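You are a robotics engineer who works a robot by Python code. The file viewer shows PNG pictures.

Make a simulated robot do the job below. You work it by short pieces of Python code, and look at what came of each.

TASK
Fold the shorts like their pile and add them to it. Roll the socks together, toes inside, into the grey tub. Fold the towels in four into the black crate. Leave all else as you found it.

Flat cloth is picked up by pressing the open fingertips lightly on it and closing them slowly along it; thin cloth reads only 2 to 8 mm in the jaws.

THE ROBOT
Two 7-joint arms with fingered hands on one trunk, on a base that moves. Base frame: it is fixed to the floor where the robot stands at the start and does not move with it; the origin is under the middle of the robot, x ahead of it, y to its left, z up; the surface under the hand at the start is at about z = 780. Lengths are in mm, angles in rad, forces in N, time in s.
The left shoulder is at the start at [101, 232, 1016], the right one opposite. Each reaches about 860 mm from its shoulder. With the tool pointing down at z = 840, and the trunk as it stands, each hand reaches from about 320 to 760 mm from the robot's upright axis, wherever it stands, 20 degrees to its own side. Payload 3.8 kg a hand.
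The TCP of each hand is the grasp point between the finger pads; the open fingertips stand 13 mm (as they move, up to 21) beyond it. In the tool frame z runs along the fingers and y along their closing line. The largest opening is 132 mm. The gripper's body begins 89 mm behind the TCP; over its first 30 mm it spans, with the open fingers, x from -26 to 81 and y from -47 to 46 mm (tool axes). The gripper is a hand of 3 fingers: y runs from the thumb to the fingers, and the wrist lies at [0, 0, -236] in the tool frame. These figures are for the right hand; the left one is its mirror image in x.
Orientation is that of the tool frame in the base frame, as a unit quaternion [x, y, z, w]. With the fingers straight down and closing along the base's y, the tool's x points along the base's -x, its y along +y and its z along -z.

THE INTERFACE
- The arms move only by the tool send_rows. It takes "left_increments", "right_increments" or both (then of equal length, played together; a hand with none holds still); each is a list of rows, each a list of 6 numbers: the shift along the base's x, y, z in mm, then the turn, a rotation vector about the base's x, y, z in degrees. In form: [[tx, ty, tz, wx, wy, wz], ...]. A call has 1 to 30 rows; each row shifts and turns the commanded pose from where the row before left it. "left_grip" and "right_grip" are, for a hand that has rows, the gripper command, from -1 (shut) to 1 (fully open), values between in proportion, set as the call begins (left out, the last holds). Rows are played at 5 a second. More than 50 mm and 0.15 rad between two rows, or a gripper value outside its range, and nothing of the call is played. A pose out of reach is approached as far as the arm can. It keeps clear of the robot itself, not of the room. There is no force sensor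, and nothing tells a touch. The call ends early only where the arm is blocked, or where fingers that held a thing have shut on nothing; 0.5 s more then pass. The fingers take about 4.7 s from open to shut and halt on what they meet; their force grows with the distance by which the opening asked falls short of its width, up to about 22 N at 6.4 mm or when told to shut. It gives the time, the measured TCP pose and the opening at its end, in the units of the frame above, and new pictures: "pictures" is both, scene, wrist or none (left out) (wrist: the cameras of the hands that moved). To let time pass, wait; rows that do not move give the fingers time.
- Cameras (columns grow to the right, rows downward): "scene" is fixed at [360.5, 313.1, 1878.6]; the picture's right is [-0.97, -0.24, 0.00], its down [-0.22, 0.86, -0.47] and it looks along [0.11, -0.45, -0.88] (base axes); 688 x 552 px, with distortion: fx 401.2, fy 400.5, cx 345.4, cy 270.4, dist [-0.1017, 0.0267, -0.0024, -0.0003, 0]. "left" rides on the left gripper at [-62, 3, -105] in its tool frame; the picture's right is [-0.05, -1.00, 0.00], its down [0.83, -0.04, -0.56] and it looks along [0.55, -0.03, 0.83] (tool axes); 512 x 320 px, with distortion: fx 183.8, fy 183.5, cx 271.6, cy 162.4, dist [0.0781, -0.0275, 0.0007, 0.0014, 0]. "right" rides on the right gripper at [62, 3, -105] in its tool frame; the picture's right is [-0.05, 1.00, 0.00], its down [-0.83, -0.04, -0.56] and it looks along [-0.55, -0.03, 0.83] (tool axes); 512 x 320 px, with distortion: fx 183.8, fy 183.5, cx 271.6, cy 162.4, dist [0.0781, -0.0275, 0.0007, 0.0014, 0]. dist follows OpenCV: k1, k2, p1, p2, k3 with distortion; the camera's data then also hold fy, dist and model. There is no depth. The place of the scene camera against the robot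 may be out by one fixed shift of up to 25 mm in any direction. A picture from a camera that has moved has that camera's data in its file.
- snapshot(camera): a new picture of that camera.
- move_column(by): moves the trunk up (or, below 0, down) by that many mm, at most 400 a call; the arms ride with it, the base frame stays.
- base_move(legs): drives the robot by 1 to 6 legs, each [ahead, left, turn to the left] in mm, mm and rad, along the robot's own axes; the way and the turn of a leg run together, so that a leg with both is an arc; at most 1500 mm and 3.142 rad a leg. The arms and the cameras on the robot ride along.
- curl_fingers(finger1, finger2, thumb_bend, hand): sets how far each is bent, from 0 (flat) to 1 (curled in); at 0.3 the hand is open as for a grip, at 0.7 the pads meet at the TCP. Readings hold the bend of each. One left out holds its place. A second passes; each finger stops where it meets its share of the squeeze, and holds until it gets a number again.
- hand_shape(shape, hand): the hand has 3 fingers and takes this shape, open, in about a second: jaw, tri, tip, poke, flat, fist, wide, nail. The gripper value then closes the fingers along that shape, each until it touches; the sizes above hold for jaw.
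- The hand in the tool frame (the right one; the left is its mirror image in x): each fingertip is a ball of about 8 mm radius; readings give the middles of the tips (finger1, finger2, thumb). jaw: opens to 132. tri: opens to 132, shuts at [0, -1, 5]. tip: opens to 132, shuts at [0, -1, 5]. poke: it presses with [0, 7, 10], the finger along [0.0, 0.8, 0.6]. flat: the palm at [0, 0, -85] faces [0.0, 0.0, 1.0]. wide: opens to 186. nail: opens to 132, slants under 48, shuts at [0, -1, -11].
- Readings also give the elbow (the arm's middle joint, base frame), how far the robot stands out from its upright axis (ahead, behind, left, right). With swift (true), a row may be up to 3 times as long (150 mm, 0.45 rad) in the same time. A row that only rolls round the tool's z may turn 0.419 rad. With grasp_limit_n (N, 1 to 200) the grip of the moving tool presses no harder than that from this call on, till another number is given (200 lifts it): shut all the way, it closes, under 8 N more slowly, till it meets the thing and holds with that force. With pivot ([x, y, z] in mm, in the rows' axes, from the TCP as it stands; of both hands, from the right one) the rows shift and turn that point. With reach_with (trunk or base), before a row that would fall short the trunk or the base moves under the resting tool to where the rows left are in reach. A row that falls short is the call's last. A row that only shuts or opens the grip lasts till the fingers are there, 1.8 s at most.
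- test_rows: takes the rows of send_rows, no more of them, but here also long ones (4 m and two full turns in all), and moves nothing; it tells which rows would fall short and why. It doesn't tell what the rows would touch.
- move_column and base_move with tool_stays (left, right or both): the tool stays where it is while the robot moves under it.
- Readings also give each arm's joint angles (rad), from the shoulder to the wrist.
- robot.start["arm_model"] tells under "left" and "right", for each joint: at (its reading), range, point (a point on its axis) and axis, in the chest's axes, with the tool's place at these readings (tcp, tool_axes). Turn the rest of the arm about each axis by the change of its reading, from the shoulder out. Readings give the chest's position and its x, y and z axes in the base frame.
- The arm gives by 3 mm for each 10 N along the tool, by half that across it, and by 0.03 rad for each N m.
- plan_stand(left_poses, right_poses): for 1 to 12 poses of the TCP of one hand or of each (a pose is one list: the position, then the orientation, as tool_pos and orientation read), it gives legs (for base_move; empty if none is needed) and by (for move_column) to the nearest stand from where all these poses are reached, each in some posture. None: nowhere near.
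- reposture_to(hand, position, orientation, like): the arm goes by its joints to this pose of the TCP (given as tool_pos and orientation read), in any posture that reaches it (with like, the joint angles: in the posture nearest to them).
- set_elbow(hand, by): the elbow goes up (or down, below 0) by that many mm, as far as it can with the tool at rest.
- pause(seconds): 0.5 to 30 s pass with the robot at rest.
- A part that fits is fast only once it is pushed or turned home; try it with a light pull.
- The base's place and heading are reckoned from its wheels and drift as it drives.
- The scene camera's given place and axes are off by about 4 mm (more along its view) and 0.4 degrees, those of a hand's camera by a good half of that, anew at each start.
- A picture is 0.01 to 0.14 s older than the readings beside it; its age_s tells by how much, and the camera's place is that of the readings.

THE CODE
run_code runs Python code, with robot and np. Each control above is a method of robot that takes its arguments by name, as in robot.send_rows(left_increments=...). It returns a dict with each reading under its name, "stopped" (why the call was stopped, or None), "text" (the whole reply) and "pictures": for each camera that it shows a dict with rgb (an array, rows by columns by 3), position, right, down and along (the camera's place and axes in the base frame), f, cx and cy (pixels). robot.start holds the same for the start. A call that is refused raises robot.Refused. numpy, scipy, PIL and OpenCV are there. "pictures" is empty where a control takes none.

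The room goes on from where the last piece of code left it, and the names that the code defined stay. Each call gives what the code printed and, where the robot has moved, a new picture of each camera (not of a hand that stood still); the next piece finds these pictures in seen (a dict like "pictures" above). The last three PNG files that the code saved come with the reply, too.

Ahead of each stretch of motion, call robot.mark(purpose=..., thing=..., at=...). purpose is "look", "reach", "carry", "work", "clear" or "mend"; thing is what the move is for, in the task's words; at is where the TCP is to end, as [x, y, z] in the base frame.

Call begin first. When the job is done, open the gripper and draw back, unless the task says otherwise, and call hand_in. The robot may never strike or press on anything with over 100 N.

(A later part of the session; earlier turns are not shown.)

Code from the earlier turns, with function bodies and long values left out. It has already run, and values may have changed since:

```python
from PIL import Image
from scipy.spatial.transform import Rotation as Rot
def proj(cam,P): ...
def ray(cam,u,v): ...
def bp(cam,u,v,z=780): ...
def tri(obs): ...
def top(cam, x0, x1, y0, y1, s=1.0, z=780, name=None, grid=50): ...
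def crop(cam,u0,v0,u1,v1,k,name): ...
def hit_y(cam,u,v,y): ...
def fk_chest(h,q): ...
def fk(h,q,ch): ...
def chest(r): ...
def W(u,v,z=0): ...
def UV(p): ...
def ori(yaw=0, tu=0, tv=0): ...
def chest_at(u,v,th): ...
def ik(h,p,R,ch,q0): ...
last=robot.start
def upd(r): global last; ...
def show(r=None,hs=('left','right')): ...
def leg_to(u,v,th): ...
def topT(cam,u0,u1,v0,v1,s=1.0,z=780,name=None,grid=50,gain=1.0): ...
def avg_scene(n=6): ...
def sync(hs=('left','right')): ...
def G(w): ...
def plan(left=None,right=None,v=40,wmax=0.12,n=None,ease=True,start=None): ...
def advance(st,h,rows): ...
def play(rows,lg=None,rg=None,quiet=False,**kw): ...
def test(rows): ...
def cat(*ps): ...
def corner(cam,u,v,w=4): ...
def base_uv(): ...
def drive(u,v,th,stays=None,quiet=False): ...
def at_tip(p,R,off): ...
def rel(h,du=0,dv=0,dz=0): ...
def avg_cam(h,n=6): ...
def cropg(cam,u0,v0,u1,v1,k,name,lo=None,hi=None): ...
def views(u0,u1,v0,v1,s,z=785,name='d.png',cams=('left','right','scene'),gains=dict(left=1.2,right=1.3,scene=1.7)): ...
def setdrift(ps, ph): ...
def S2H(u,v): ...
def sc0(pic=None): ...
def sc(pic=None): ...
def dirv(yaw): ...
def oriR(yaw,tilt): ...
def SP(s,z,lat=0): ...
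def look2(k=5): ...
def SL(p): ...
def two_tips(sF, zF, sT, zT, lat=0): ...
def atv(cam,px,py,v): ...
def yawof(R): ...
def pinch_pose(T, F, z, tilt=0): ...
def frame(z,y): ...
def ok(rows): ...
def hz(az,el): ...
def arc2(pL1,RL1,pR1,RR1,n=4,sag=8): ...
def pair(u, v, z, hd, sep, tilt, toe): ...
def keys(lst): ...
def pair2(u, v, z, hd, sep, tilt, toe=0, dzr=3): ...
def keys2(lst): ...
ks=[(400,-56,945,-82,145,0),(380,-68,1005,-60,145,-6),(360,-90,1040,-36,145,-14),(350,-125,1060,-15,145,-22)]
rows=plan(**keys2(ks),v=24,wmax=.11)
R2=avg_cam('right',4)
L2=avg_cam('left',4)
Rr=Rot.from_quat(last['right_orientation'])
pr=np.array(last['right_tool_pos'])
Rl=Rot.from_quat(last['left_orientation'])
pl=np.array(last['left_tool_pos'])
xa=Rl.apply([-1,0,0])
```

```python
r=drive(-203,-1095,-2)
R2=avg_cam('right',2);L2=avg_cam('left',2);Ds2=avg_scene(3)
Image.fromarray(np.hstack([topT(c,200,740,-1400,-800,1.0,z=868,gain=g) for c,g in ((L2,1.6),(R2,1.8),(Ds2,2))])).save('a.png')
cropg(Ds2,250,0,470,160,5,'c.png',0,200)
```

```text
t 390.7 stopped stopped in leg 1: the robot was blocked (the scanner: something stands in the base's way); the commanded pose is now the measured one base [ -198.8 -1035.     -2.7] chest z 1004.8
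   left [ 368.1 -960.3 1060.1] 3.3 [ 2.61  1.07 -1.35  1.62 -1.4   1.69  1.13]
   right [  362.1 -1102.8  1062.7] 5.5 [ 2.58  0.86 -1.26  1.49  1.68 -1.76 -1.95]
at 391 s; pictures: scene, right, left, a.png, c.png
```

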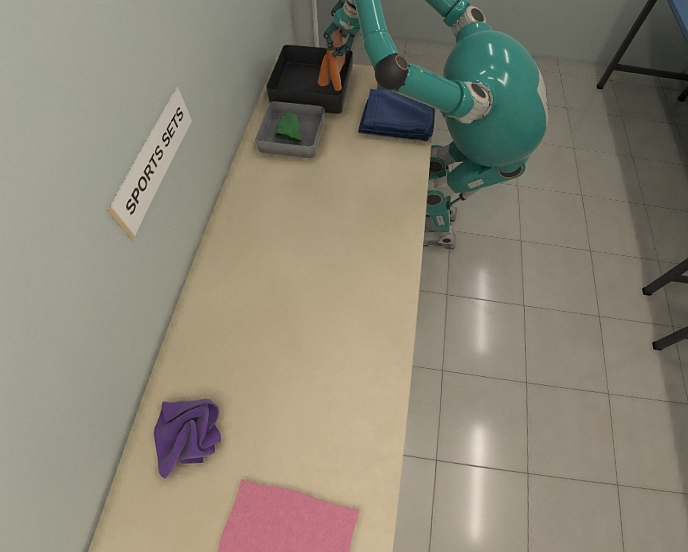

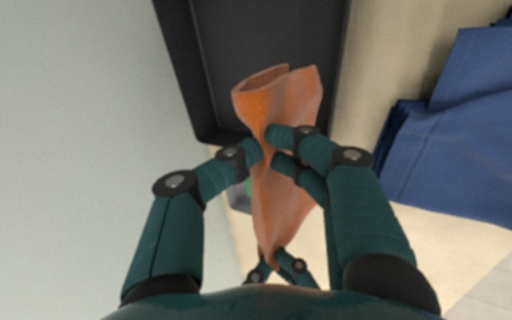

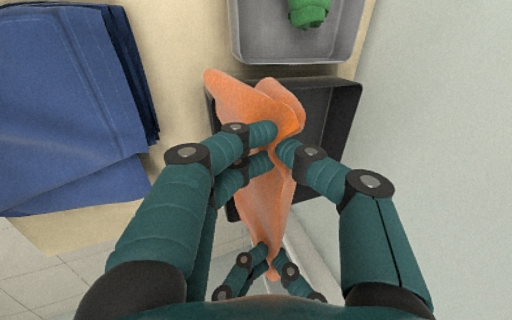

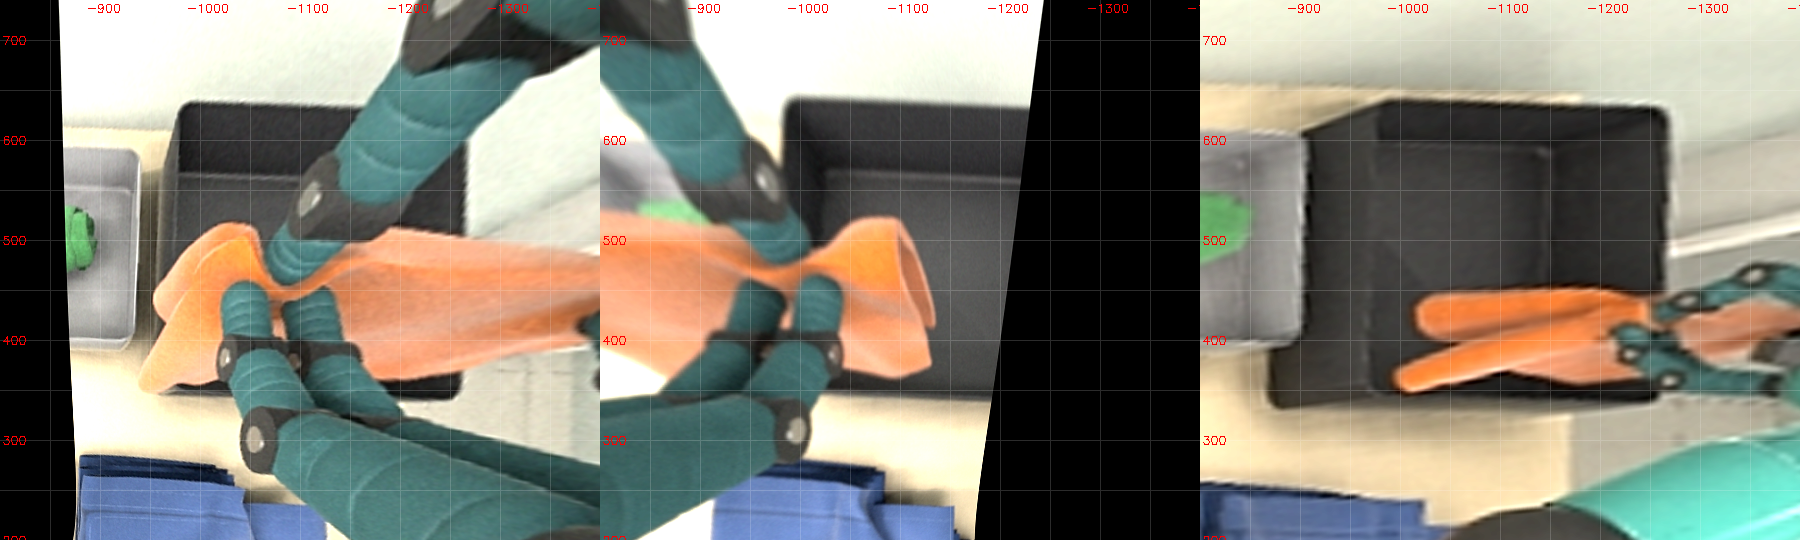

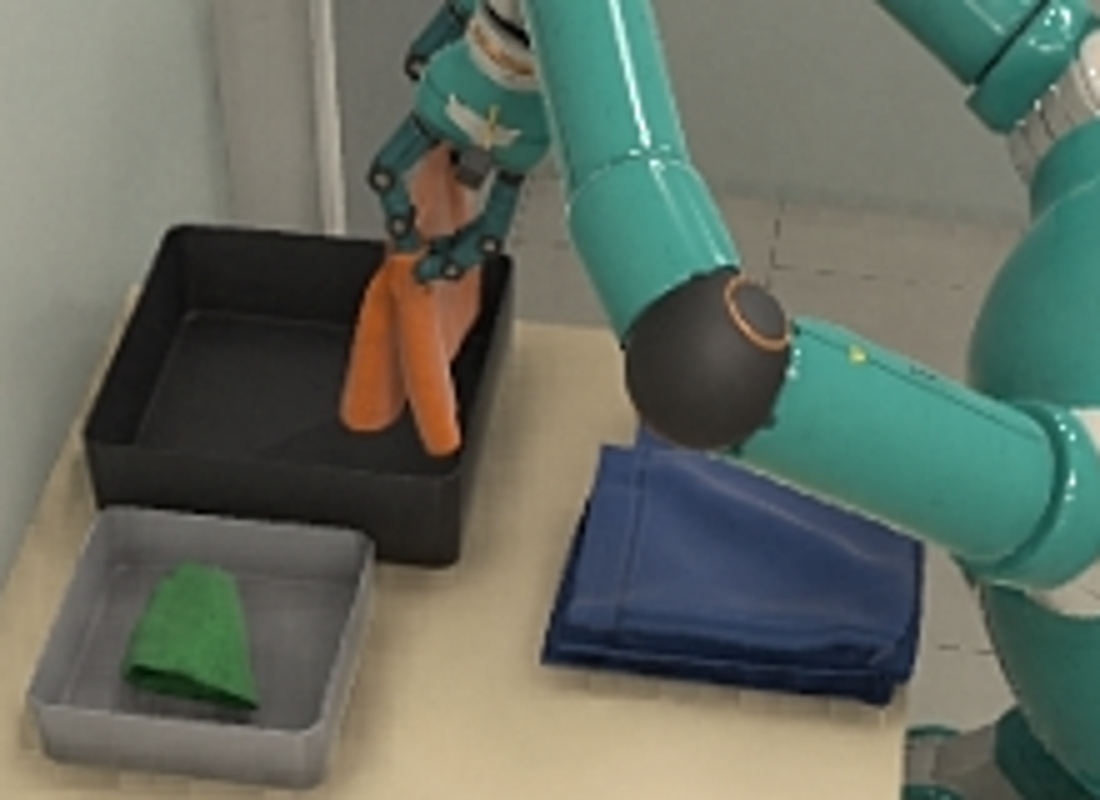

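```python
sync()
a=[(470,-1095,1052,-2,145,-38),(556,-1116,1015,-2,145,-46)]
b=[(570,-1116,975,-2,145,-46),(592,-1116,932,-2,145,-46),(555,-1116,920,-2,145,-43),(515,-1116,900,-2,145,-38),(478,-1116,858,-2,145,-31),(452,-1116,818,-2,145,-25)]
print(ok(plan(**keys2(a+b),v=26,wmax=.11)))
rows=plan(**keys2(a),v=24,wmax=.11)
if ok(rows)=='ok':
    r=play(rows)
    R2=avg_cam('right',2);L2=avg_cam('left',2);Ds2=avg_scene(3)
    cropg(R2,200,30,420,280,4,'a.png',10,200);cropg(L2,130,30,350,280,4,'b.png',10,240)
    cropg(Ds2,240,0,380,130,7,'c.png',0,180)
```

```text
ok
t=395.2 N=11 left uvz=[  558.8 -1043.6  1015.1] err=[ 0.2 -0.   0.1] [-0.1  0.2 -0.3] w=3.3 q=[ 2.45  0.71 -1.47  1.16 -1.9   1.27  1.06] tips=[[-11.8, 3.3, 4.5], [11.9, 4.4, 3.7], [0.0, -11.8, 2.9]]
t=395.2 N=11 right uvz=[  553.  -1188.5  1017.8] err=[-0.5 -0.1 -0.2] [-0.  -0.1  0. ] w=5.5 q=[ 2.35  0.93 -1.34  1.32  1.19 -1.28 -2.19] tips=[[11.9, 4.4, 3.3], [-12.1, 6.3, 3.9], [0.6, -13.5, 4.0]]
at 396 s; pictures: scene, right, left, a.png, b.png, c.png
```

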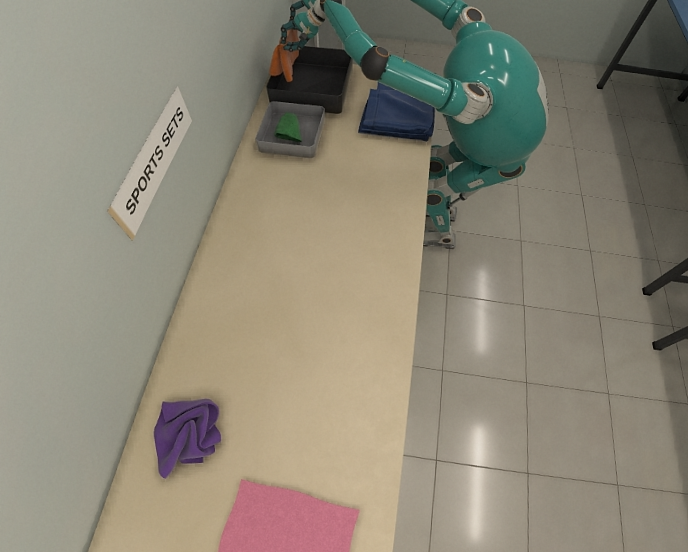

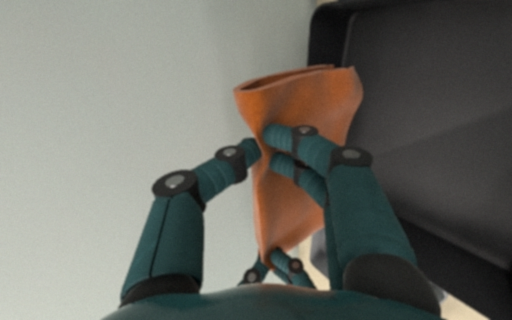

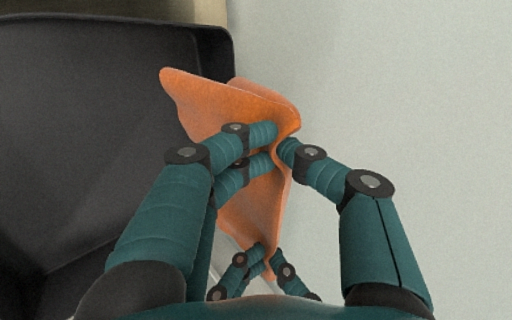

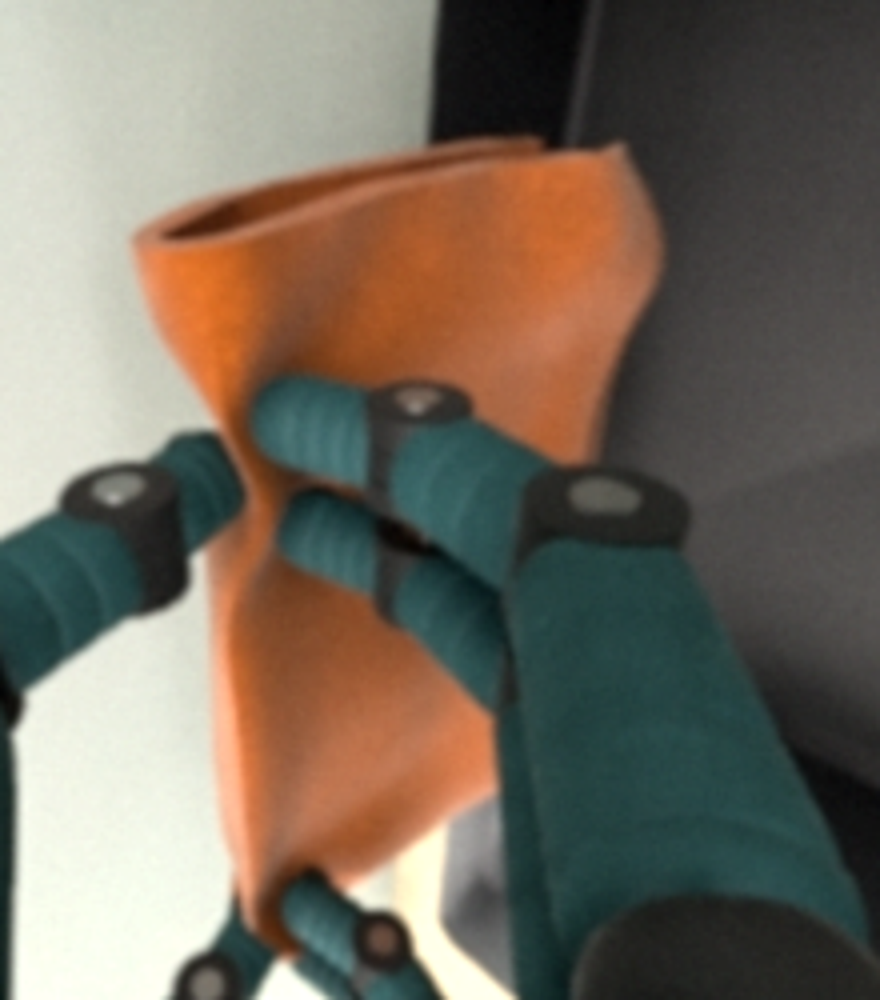

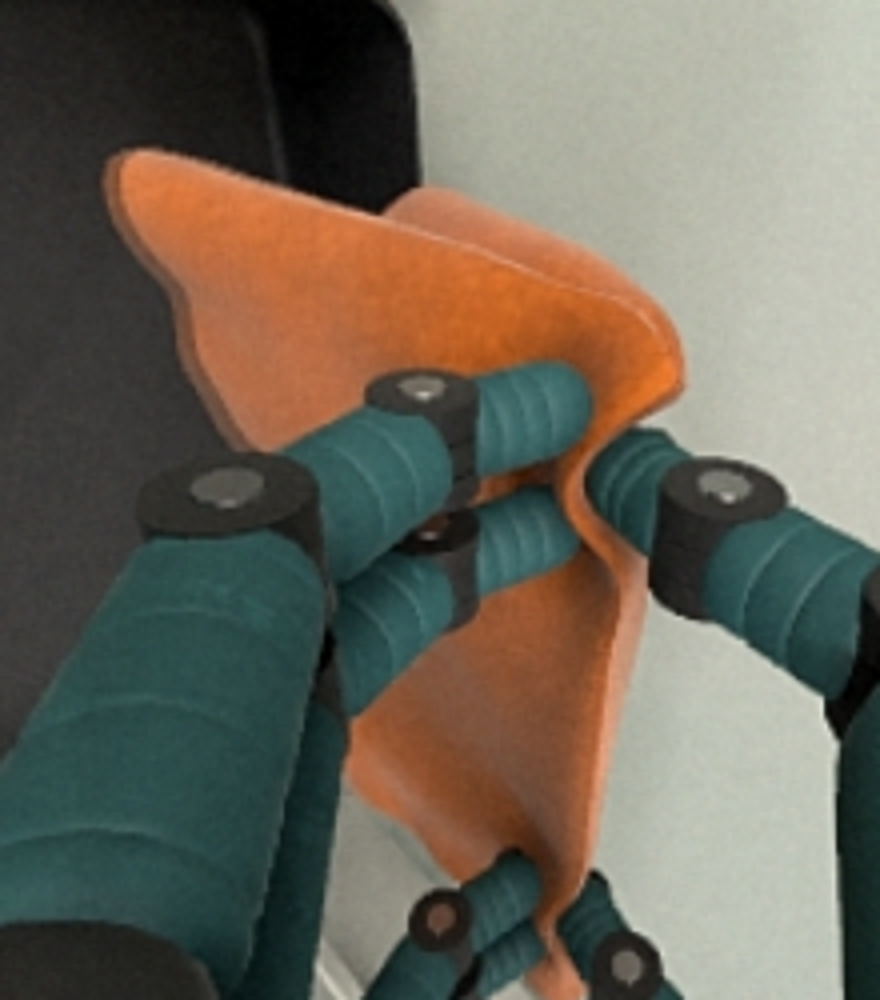

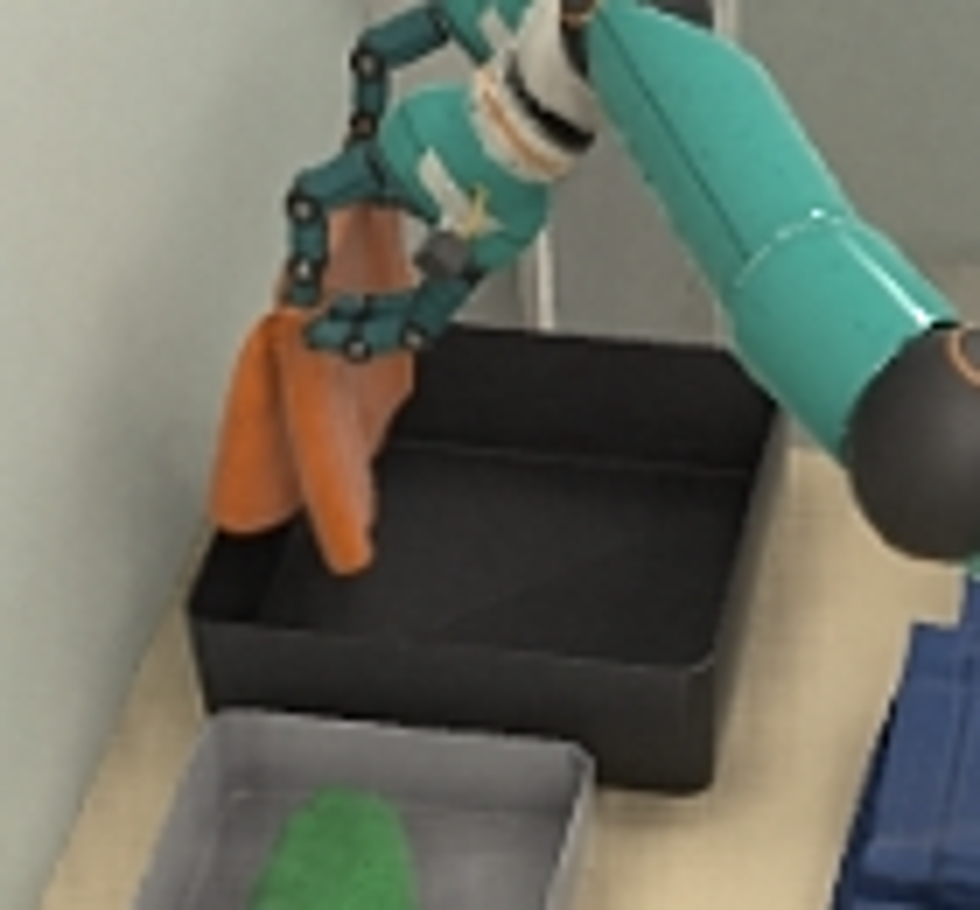

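```python
print(atv(Ds2,270.7,74.3,-1020),atv(Ds2,290,81.8,-1012))
a=[(540,-1116,1000,-2,145,-45),(545,-1116,968,-2,145,-45),(584,-1116,934,-2,145,-45)]
rows=plan(**keys2(a),v=16,wmax=.11)
if ok(rows)=='ok':
    r=play(rows)
    R2=avg_cam('right',2);L2=avg_cam('left',2);Ds2=avg_scene(3)
    cropg(R2,200,0,450,280,3,'a.png',0,160);cropg(L2,100,0,350,280,3,'b.png',0,200)
    cropg(Ds2,240,0,380,130,7,'c.png',0,160)
```

```text
[  625. -1020.   899.] [  549. -1012.   877.]
t=398.2 N=9 left uvz=[  586.9 -1043.7   933.8] err=[ 0.3 -0.2 -0.2] [0.1 0.1 0.1] w=3.3 q=[ 2.34  0.66 -1.53  1.08 -1.95  1.14  1.09] tips=[[-11.8, 3.3, 4.5], [11.9, 4.4, 3.7], [0.0, -11.8, 2.9]]
t=398.2 N=9 right uvz=[  581.3 -1188.7   936.7] err=[-0.2 -0.3 -0.3] [-0.2 -0.1 -0.1] w=5.5 q=[ 2.24  0.87 -1.4   1.25  1.13 -1.15 -2.16] tips=[[11.9, 4.4, 3.3], [-12.1, 6.3, 3.9], [0.6, -13.5, 4.0]]
at 399 s; pictures: scene, right, left, a.png, b.png, c.png
```

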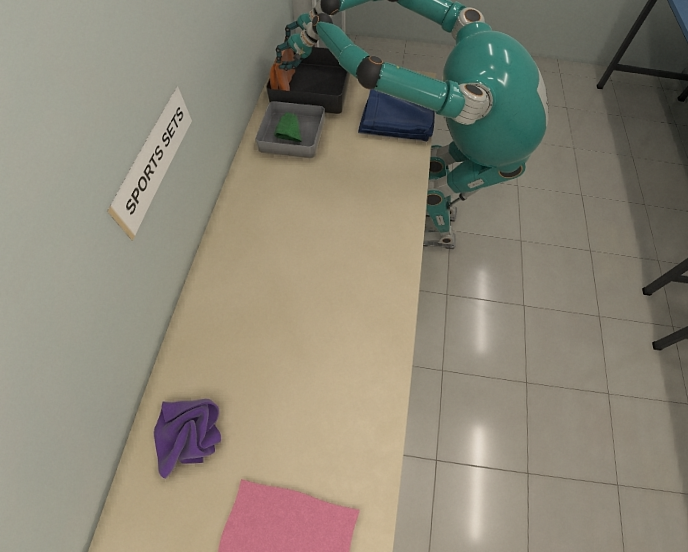

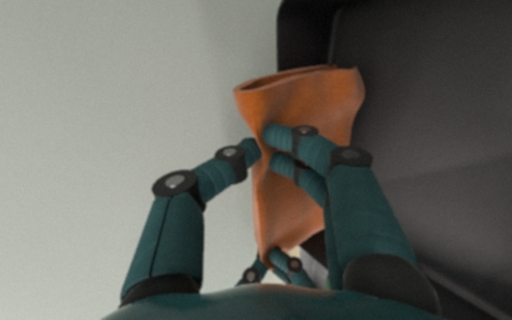

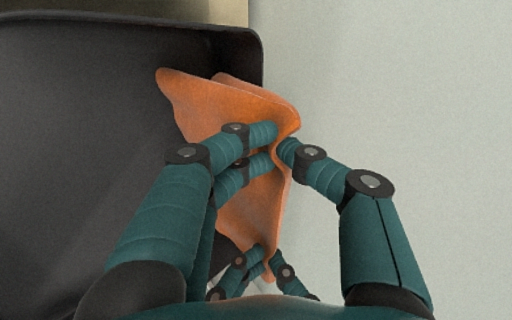

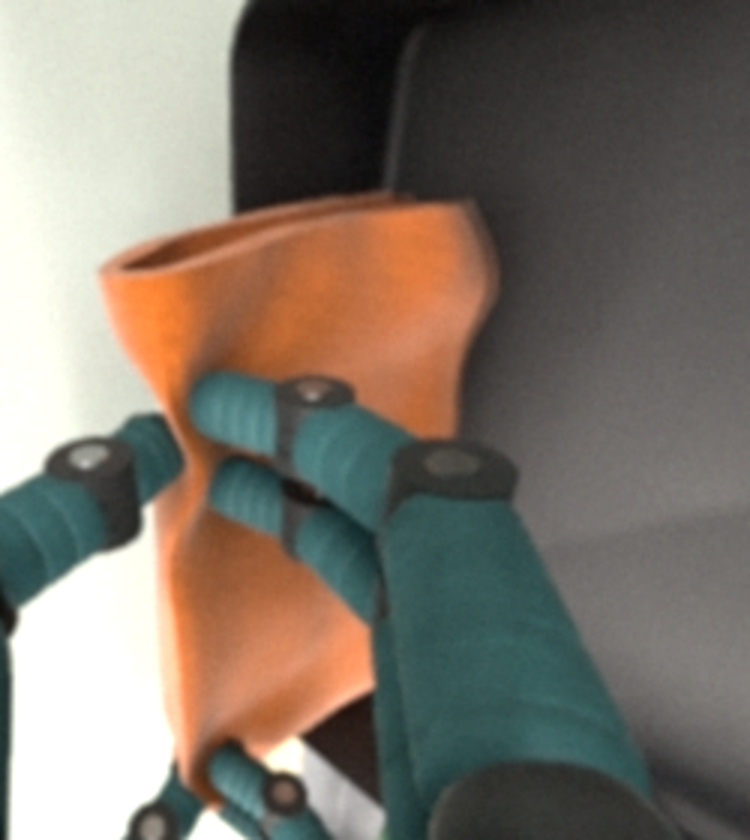

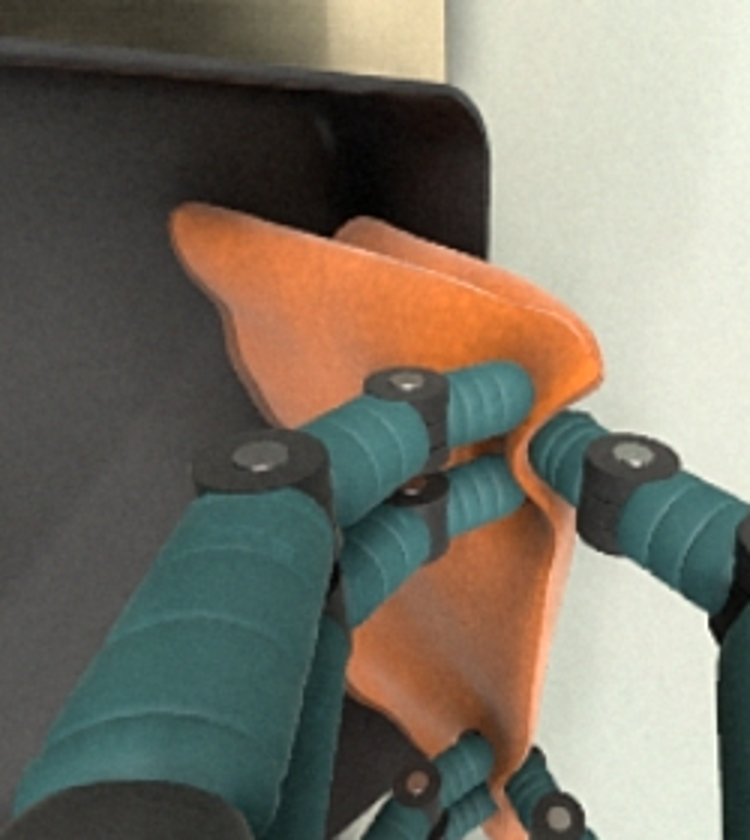

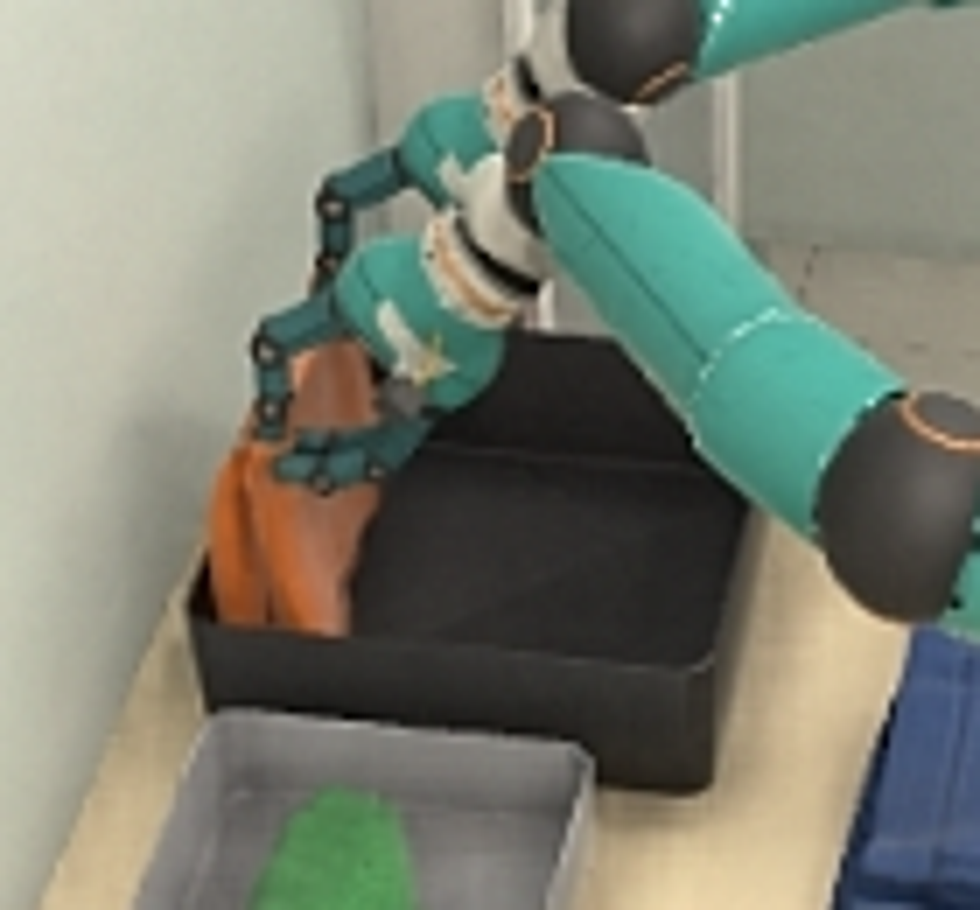

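```python
a=[(590,-1116,923,-2,145,-45),(558,-1116,918,-2,145,-43),(521,-1116,904,-2,145,-39),(486,-1116,875,-2,145,-34),(460,-1116,838,-2,145,-28)]
rows=plan(**keys2(a),v=15,wmax=.11)
if ok(rows)=='ok':
    r=play(rows)
    R2=avg_cam('right',2);L2=avg_cam('left',2);Ds2=avg_scene(3)
    cropg(R2,80,0,400,280,3,'a.png',0,160);cropg(L2,150,0,470,280,3,'b.png',0,200)
    Image.fromarray(np.hstack([topT(c,330,660,-1290,-950,2,z=792,gain=g) for c,g in ((L2,1.2),(R2,1.4))])).save('c.png')
```

```text
t=403.3 N=14 left uvz=[  462.3 -1043.6   838.4] err=[-0.2 -0.   0.4] [-0.2 -0.1 -0.1] w=3.3 q=[ 2.27  0.77 -1.54  1.5  -1.82  1.29  1.31] tips=[[-11.7, 4.2, 4.8], [11.9, 4.4, 3.7], [0.0, -11.8, 2.9]]
t=403.3 N=14 right uvz=[  457.8 -1188.5   841.1] err=[ 0.3 -0.   0.1] [-0.1 -0.1  0.2] w=5.1 q=[ 2.16  1.02 -1.43  1.65  1.29 -1.29 -1.99] tips=[[11.8, 5.2, 2.8], [-11.6, 7.2, 5.0], [-0.6, -11.6, 3.7]]
at 403 s; pictures: scene, right, left, a.png, b.png, c.png
```

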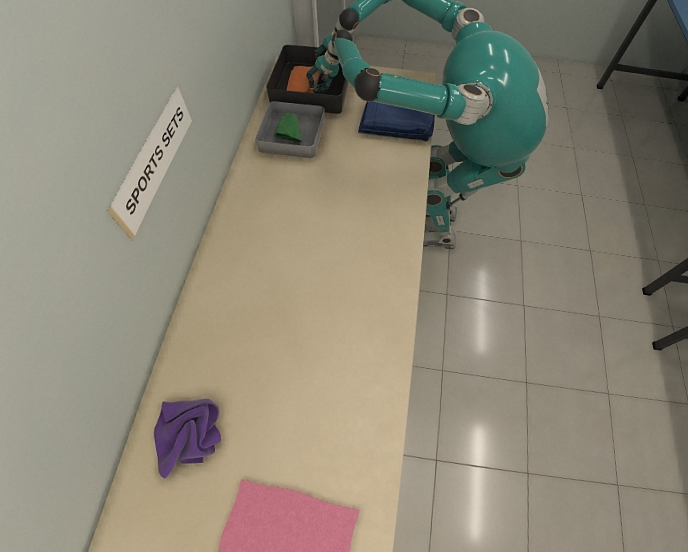

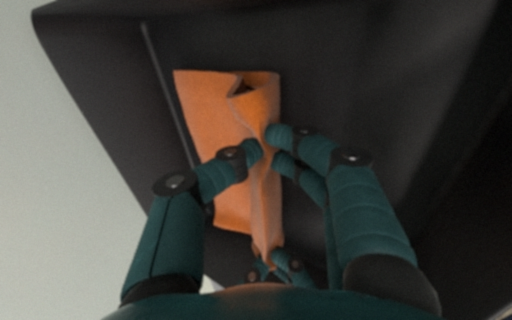

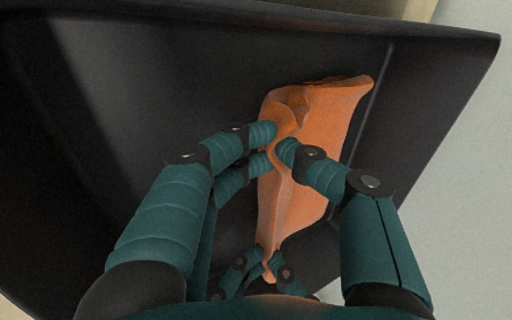

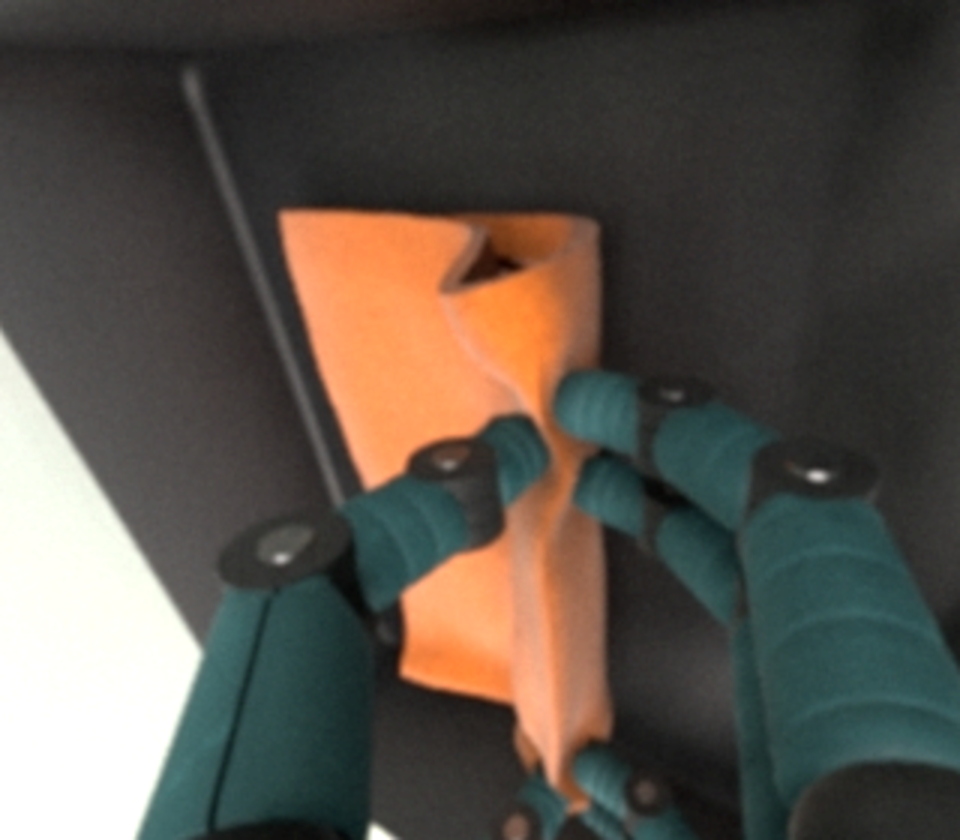

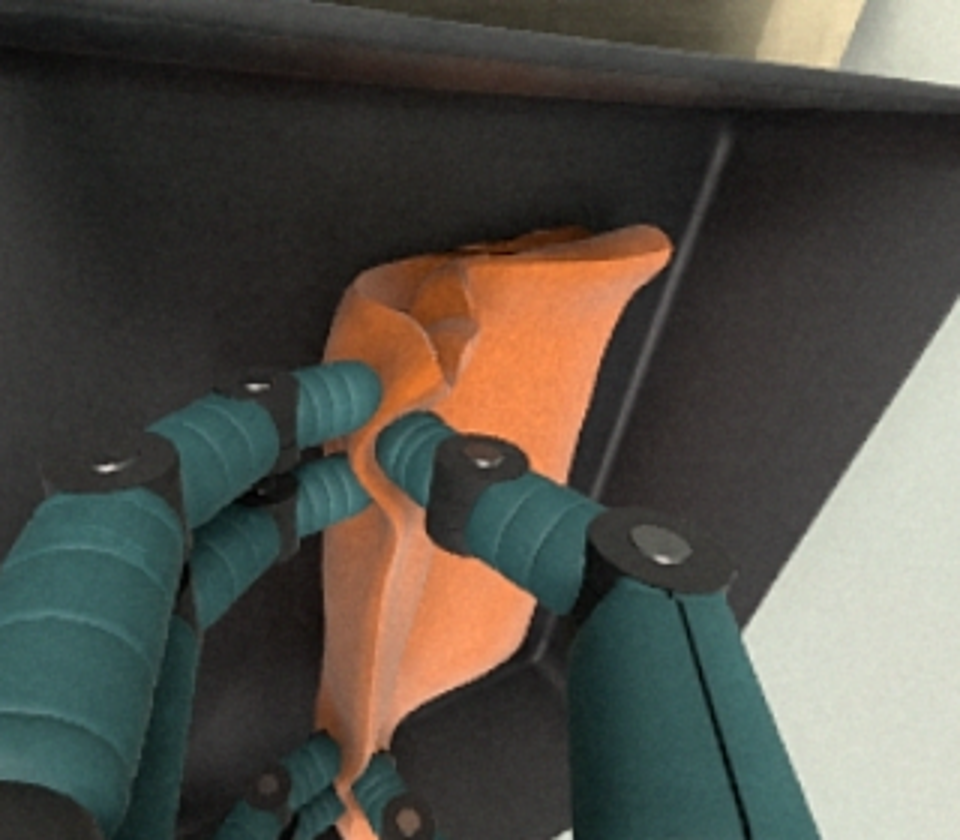

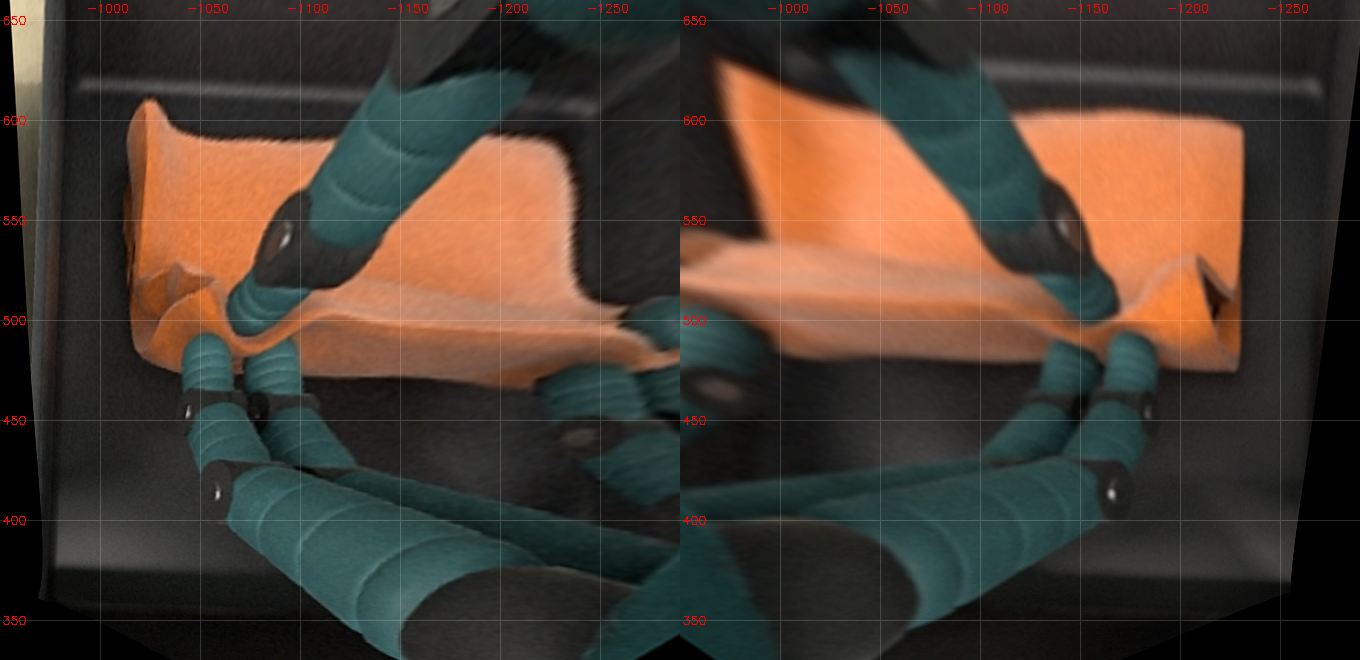

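```python
a=[(441,-1116,834,-2,145,-26),(434,-1116,814,-2,145,-22)]
rows=plan(**keys2(a),v=10,wmax=.11)
if ok(rows)=='ok':
    r=play(rows)
    R2=avg_cam('right',2);L2=avg_cam('left',2)
    cropg(R2,80,0,400,280,3,'a.png',0,160);cropg(L2,150,0,470,280,3,'b.png',0,200)
    Image.fromarray(np.hstack([topT(c,330,660,-1290,-950,2,z=794,gain=g) for c,g in ((L2,1.2),(R2,1.4))])).save('c.png')
```

```text
t=404.8 N=6 left uvz=[  436.7 -1043.4   814.3] err=[0.1 0.2 0.3] [ 0.1 -0.1 -0. ] w=3.3 q=[ 2.24  0.76 -1.53  1.51 -1.75  1.32  1.3 ] tips=[[-11.9, 5.8, 4.4], [11.8, 5.0, 3.5], [0.0, -11.8, 2.9]]
t=404.8 N=6 right uvz=[  431.  -1187.8   817.3] err=[-0.4  0.6  0.3] [ 0.1 -0.1 -0. ] w=4.6 q=[ 2.13  1.02 -1.43  1.67  1.36 -1.33 -1.98] tips=[[11.8, 5.2, 2.8], [-11.6, 7.2, 5.0], [-0.6, -11.6, 3.7]]
at 405 s; pictures: scene, right, left, a.png, b.png, c.png
```

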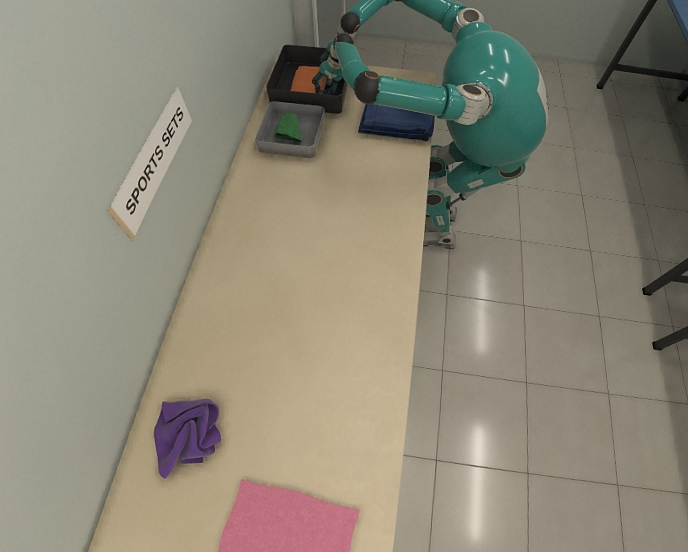

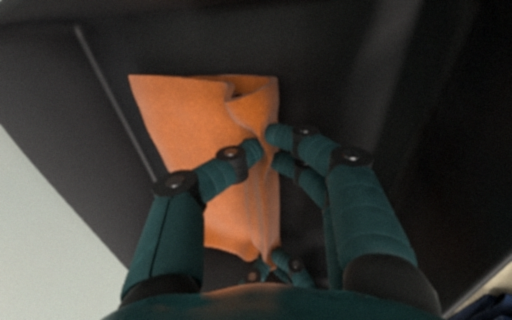

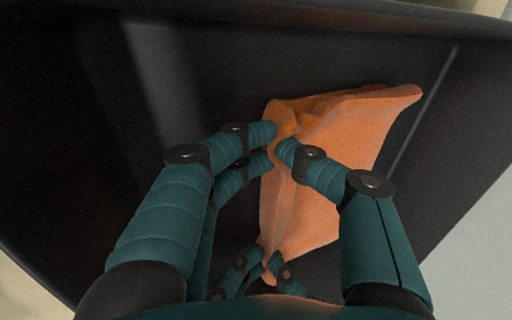

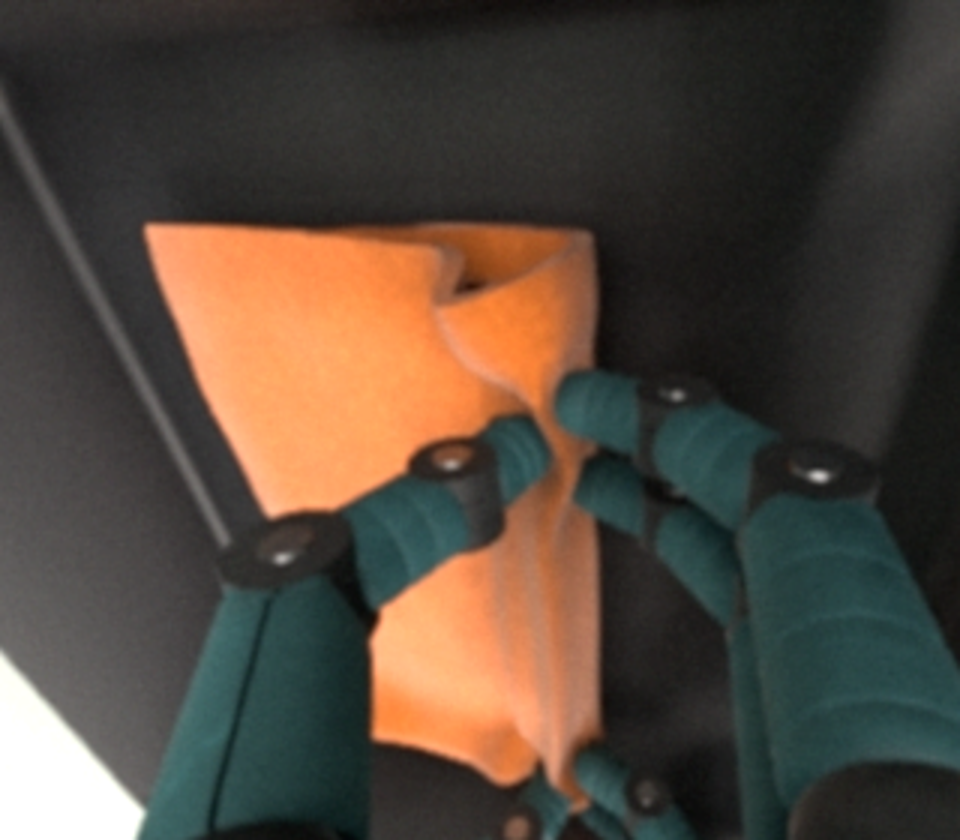

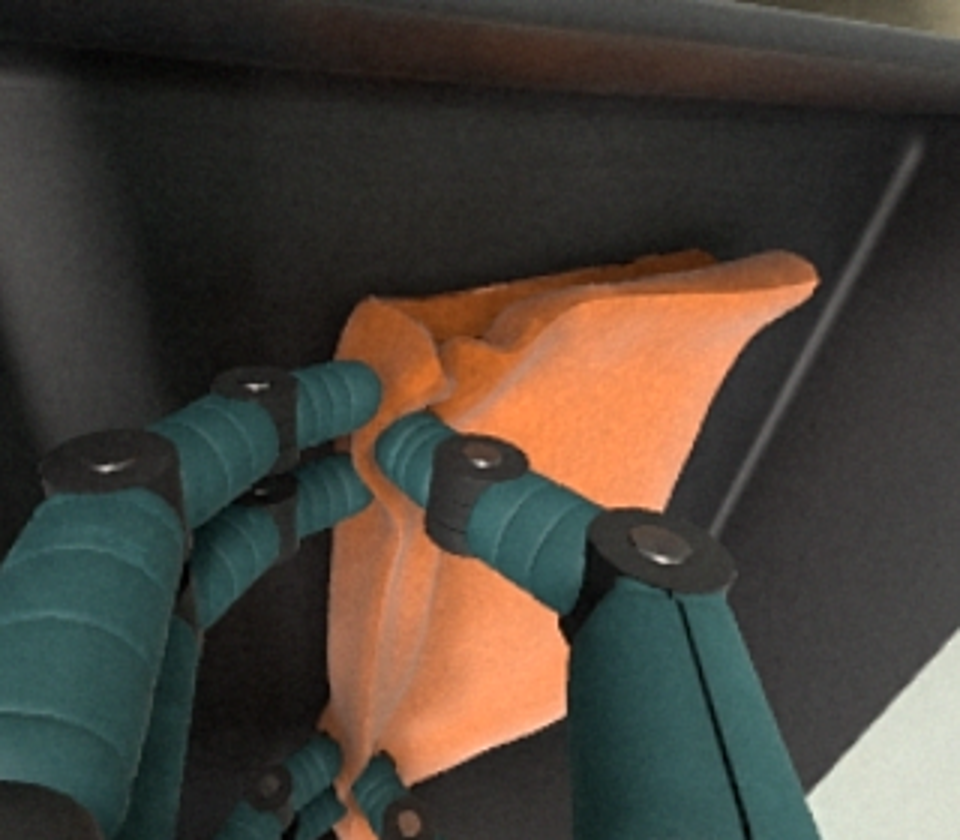

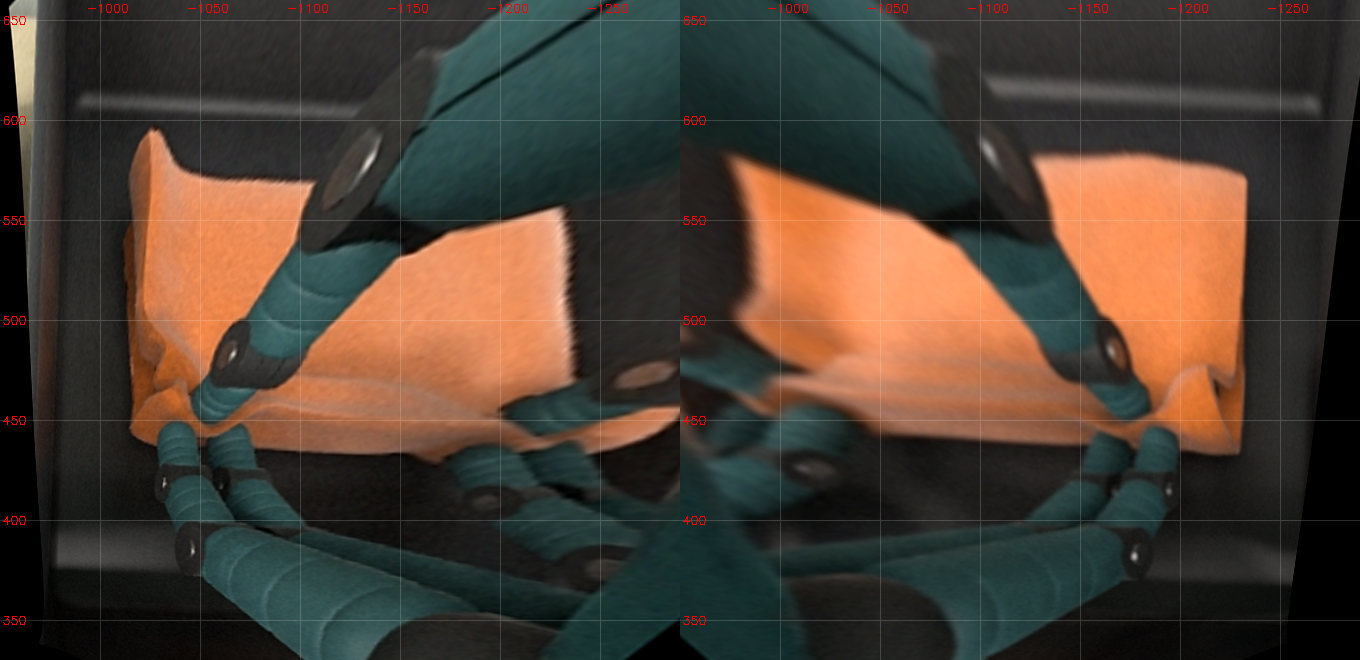

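```python
robot.mark(purpose='clear',thing='towels',at=W(400,-1110,940).tolist())
a=[(431,-1116,816,-2,145,-19),(426,-1116,826,-2,146,-15),(424,-1116,870,-2,150,-12),(415,-1110,935,-2,170,-12)]
r=play(plan(**keys2(a[:2]),n=3,ease=False),lg=22,rg=22,quiet=True)
r=play(plan(**keys2(a[2:]),v=24))
R2=avg_cam('right',2);L2=avg_cam('left',2)
cropg(R2,80,0,400,280,3,'a.png',0,160);cropg(L2,150,0,470,280,3,'b.png',0,200)
Image.fromarray(np.hstack([topT(c,330,660,-1290,-950,2,z=796,gain=g) for c,g in ((L2,1.2),(R2,1.4))])).save('c.png')
```

```text
t=407.8 N=7 left uvz=[  418.2 -1024.7   934.9] err=[ 0.3  0.3 -0.1] [-0.2 -0.1 -0.1] w=24.0 q=[ 2.41  0.8  -1.42  1.34 -1.43  1.58  1.08] tips=[[-12.1, 18.8, 4.9], [12.0, 20.1, 6.2], [-0.8, -20.1, 3.5]]
t=407.8 N=7 right uvz=[  411.7 -1194.9   938.2] err=[-0.4  0.1  0.2] [0.  0.1 0.2] w=21.6 q=[ 2.33  1.   -1.33  1.45  1.67 -1.63 -2.19] tips=[[11.8, 19.1, 5.6], [-11.4, 19.0, 5.4], [-0.1, -21.3, 3.5]]
at 408 s; pictures: scene, right, left, a.png, b.png, c.png
```

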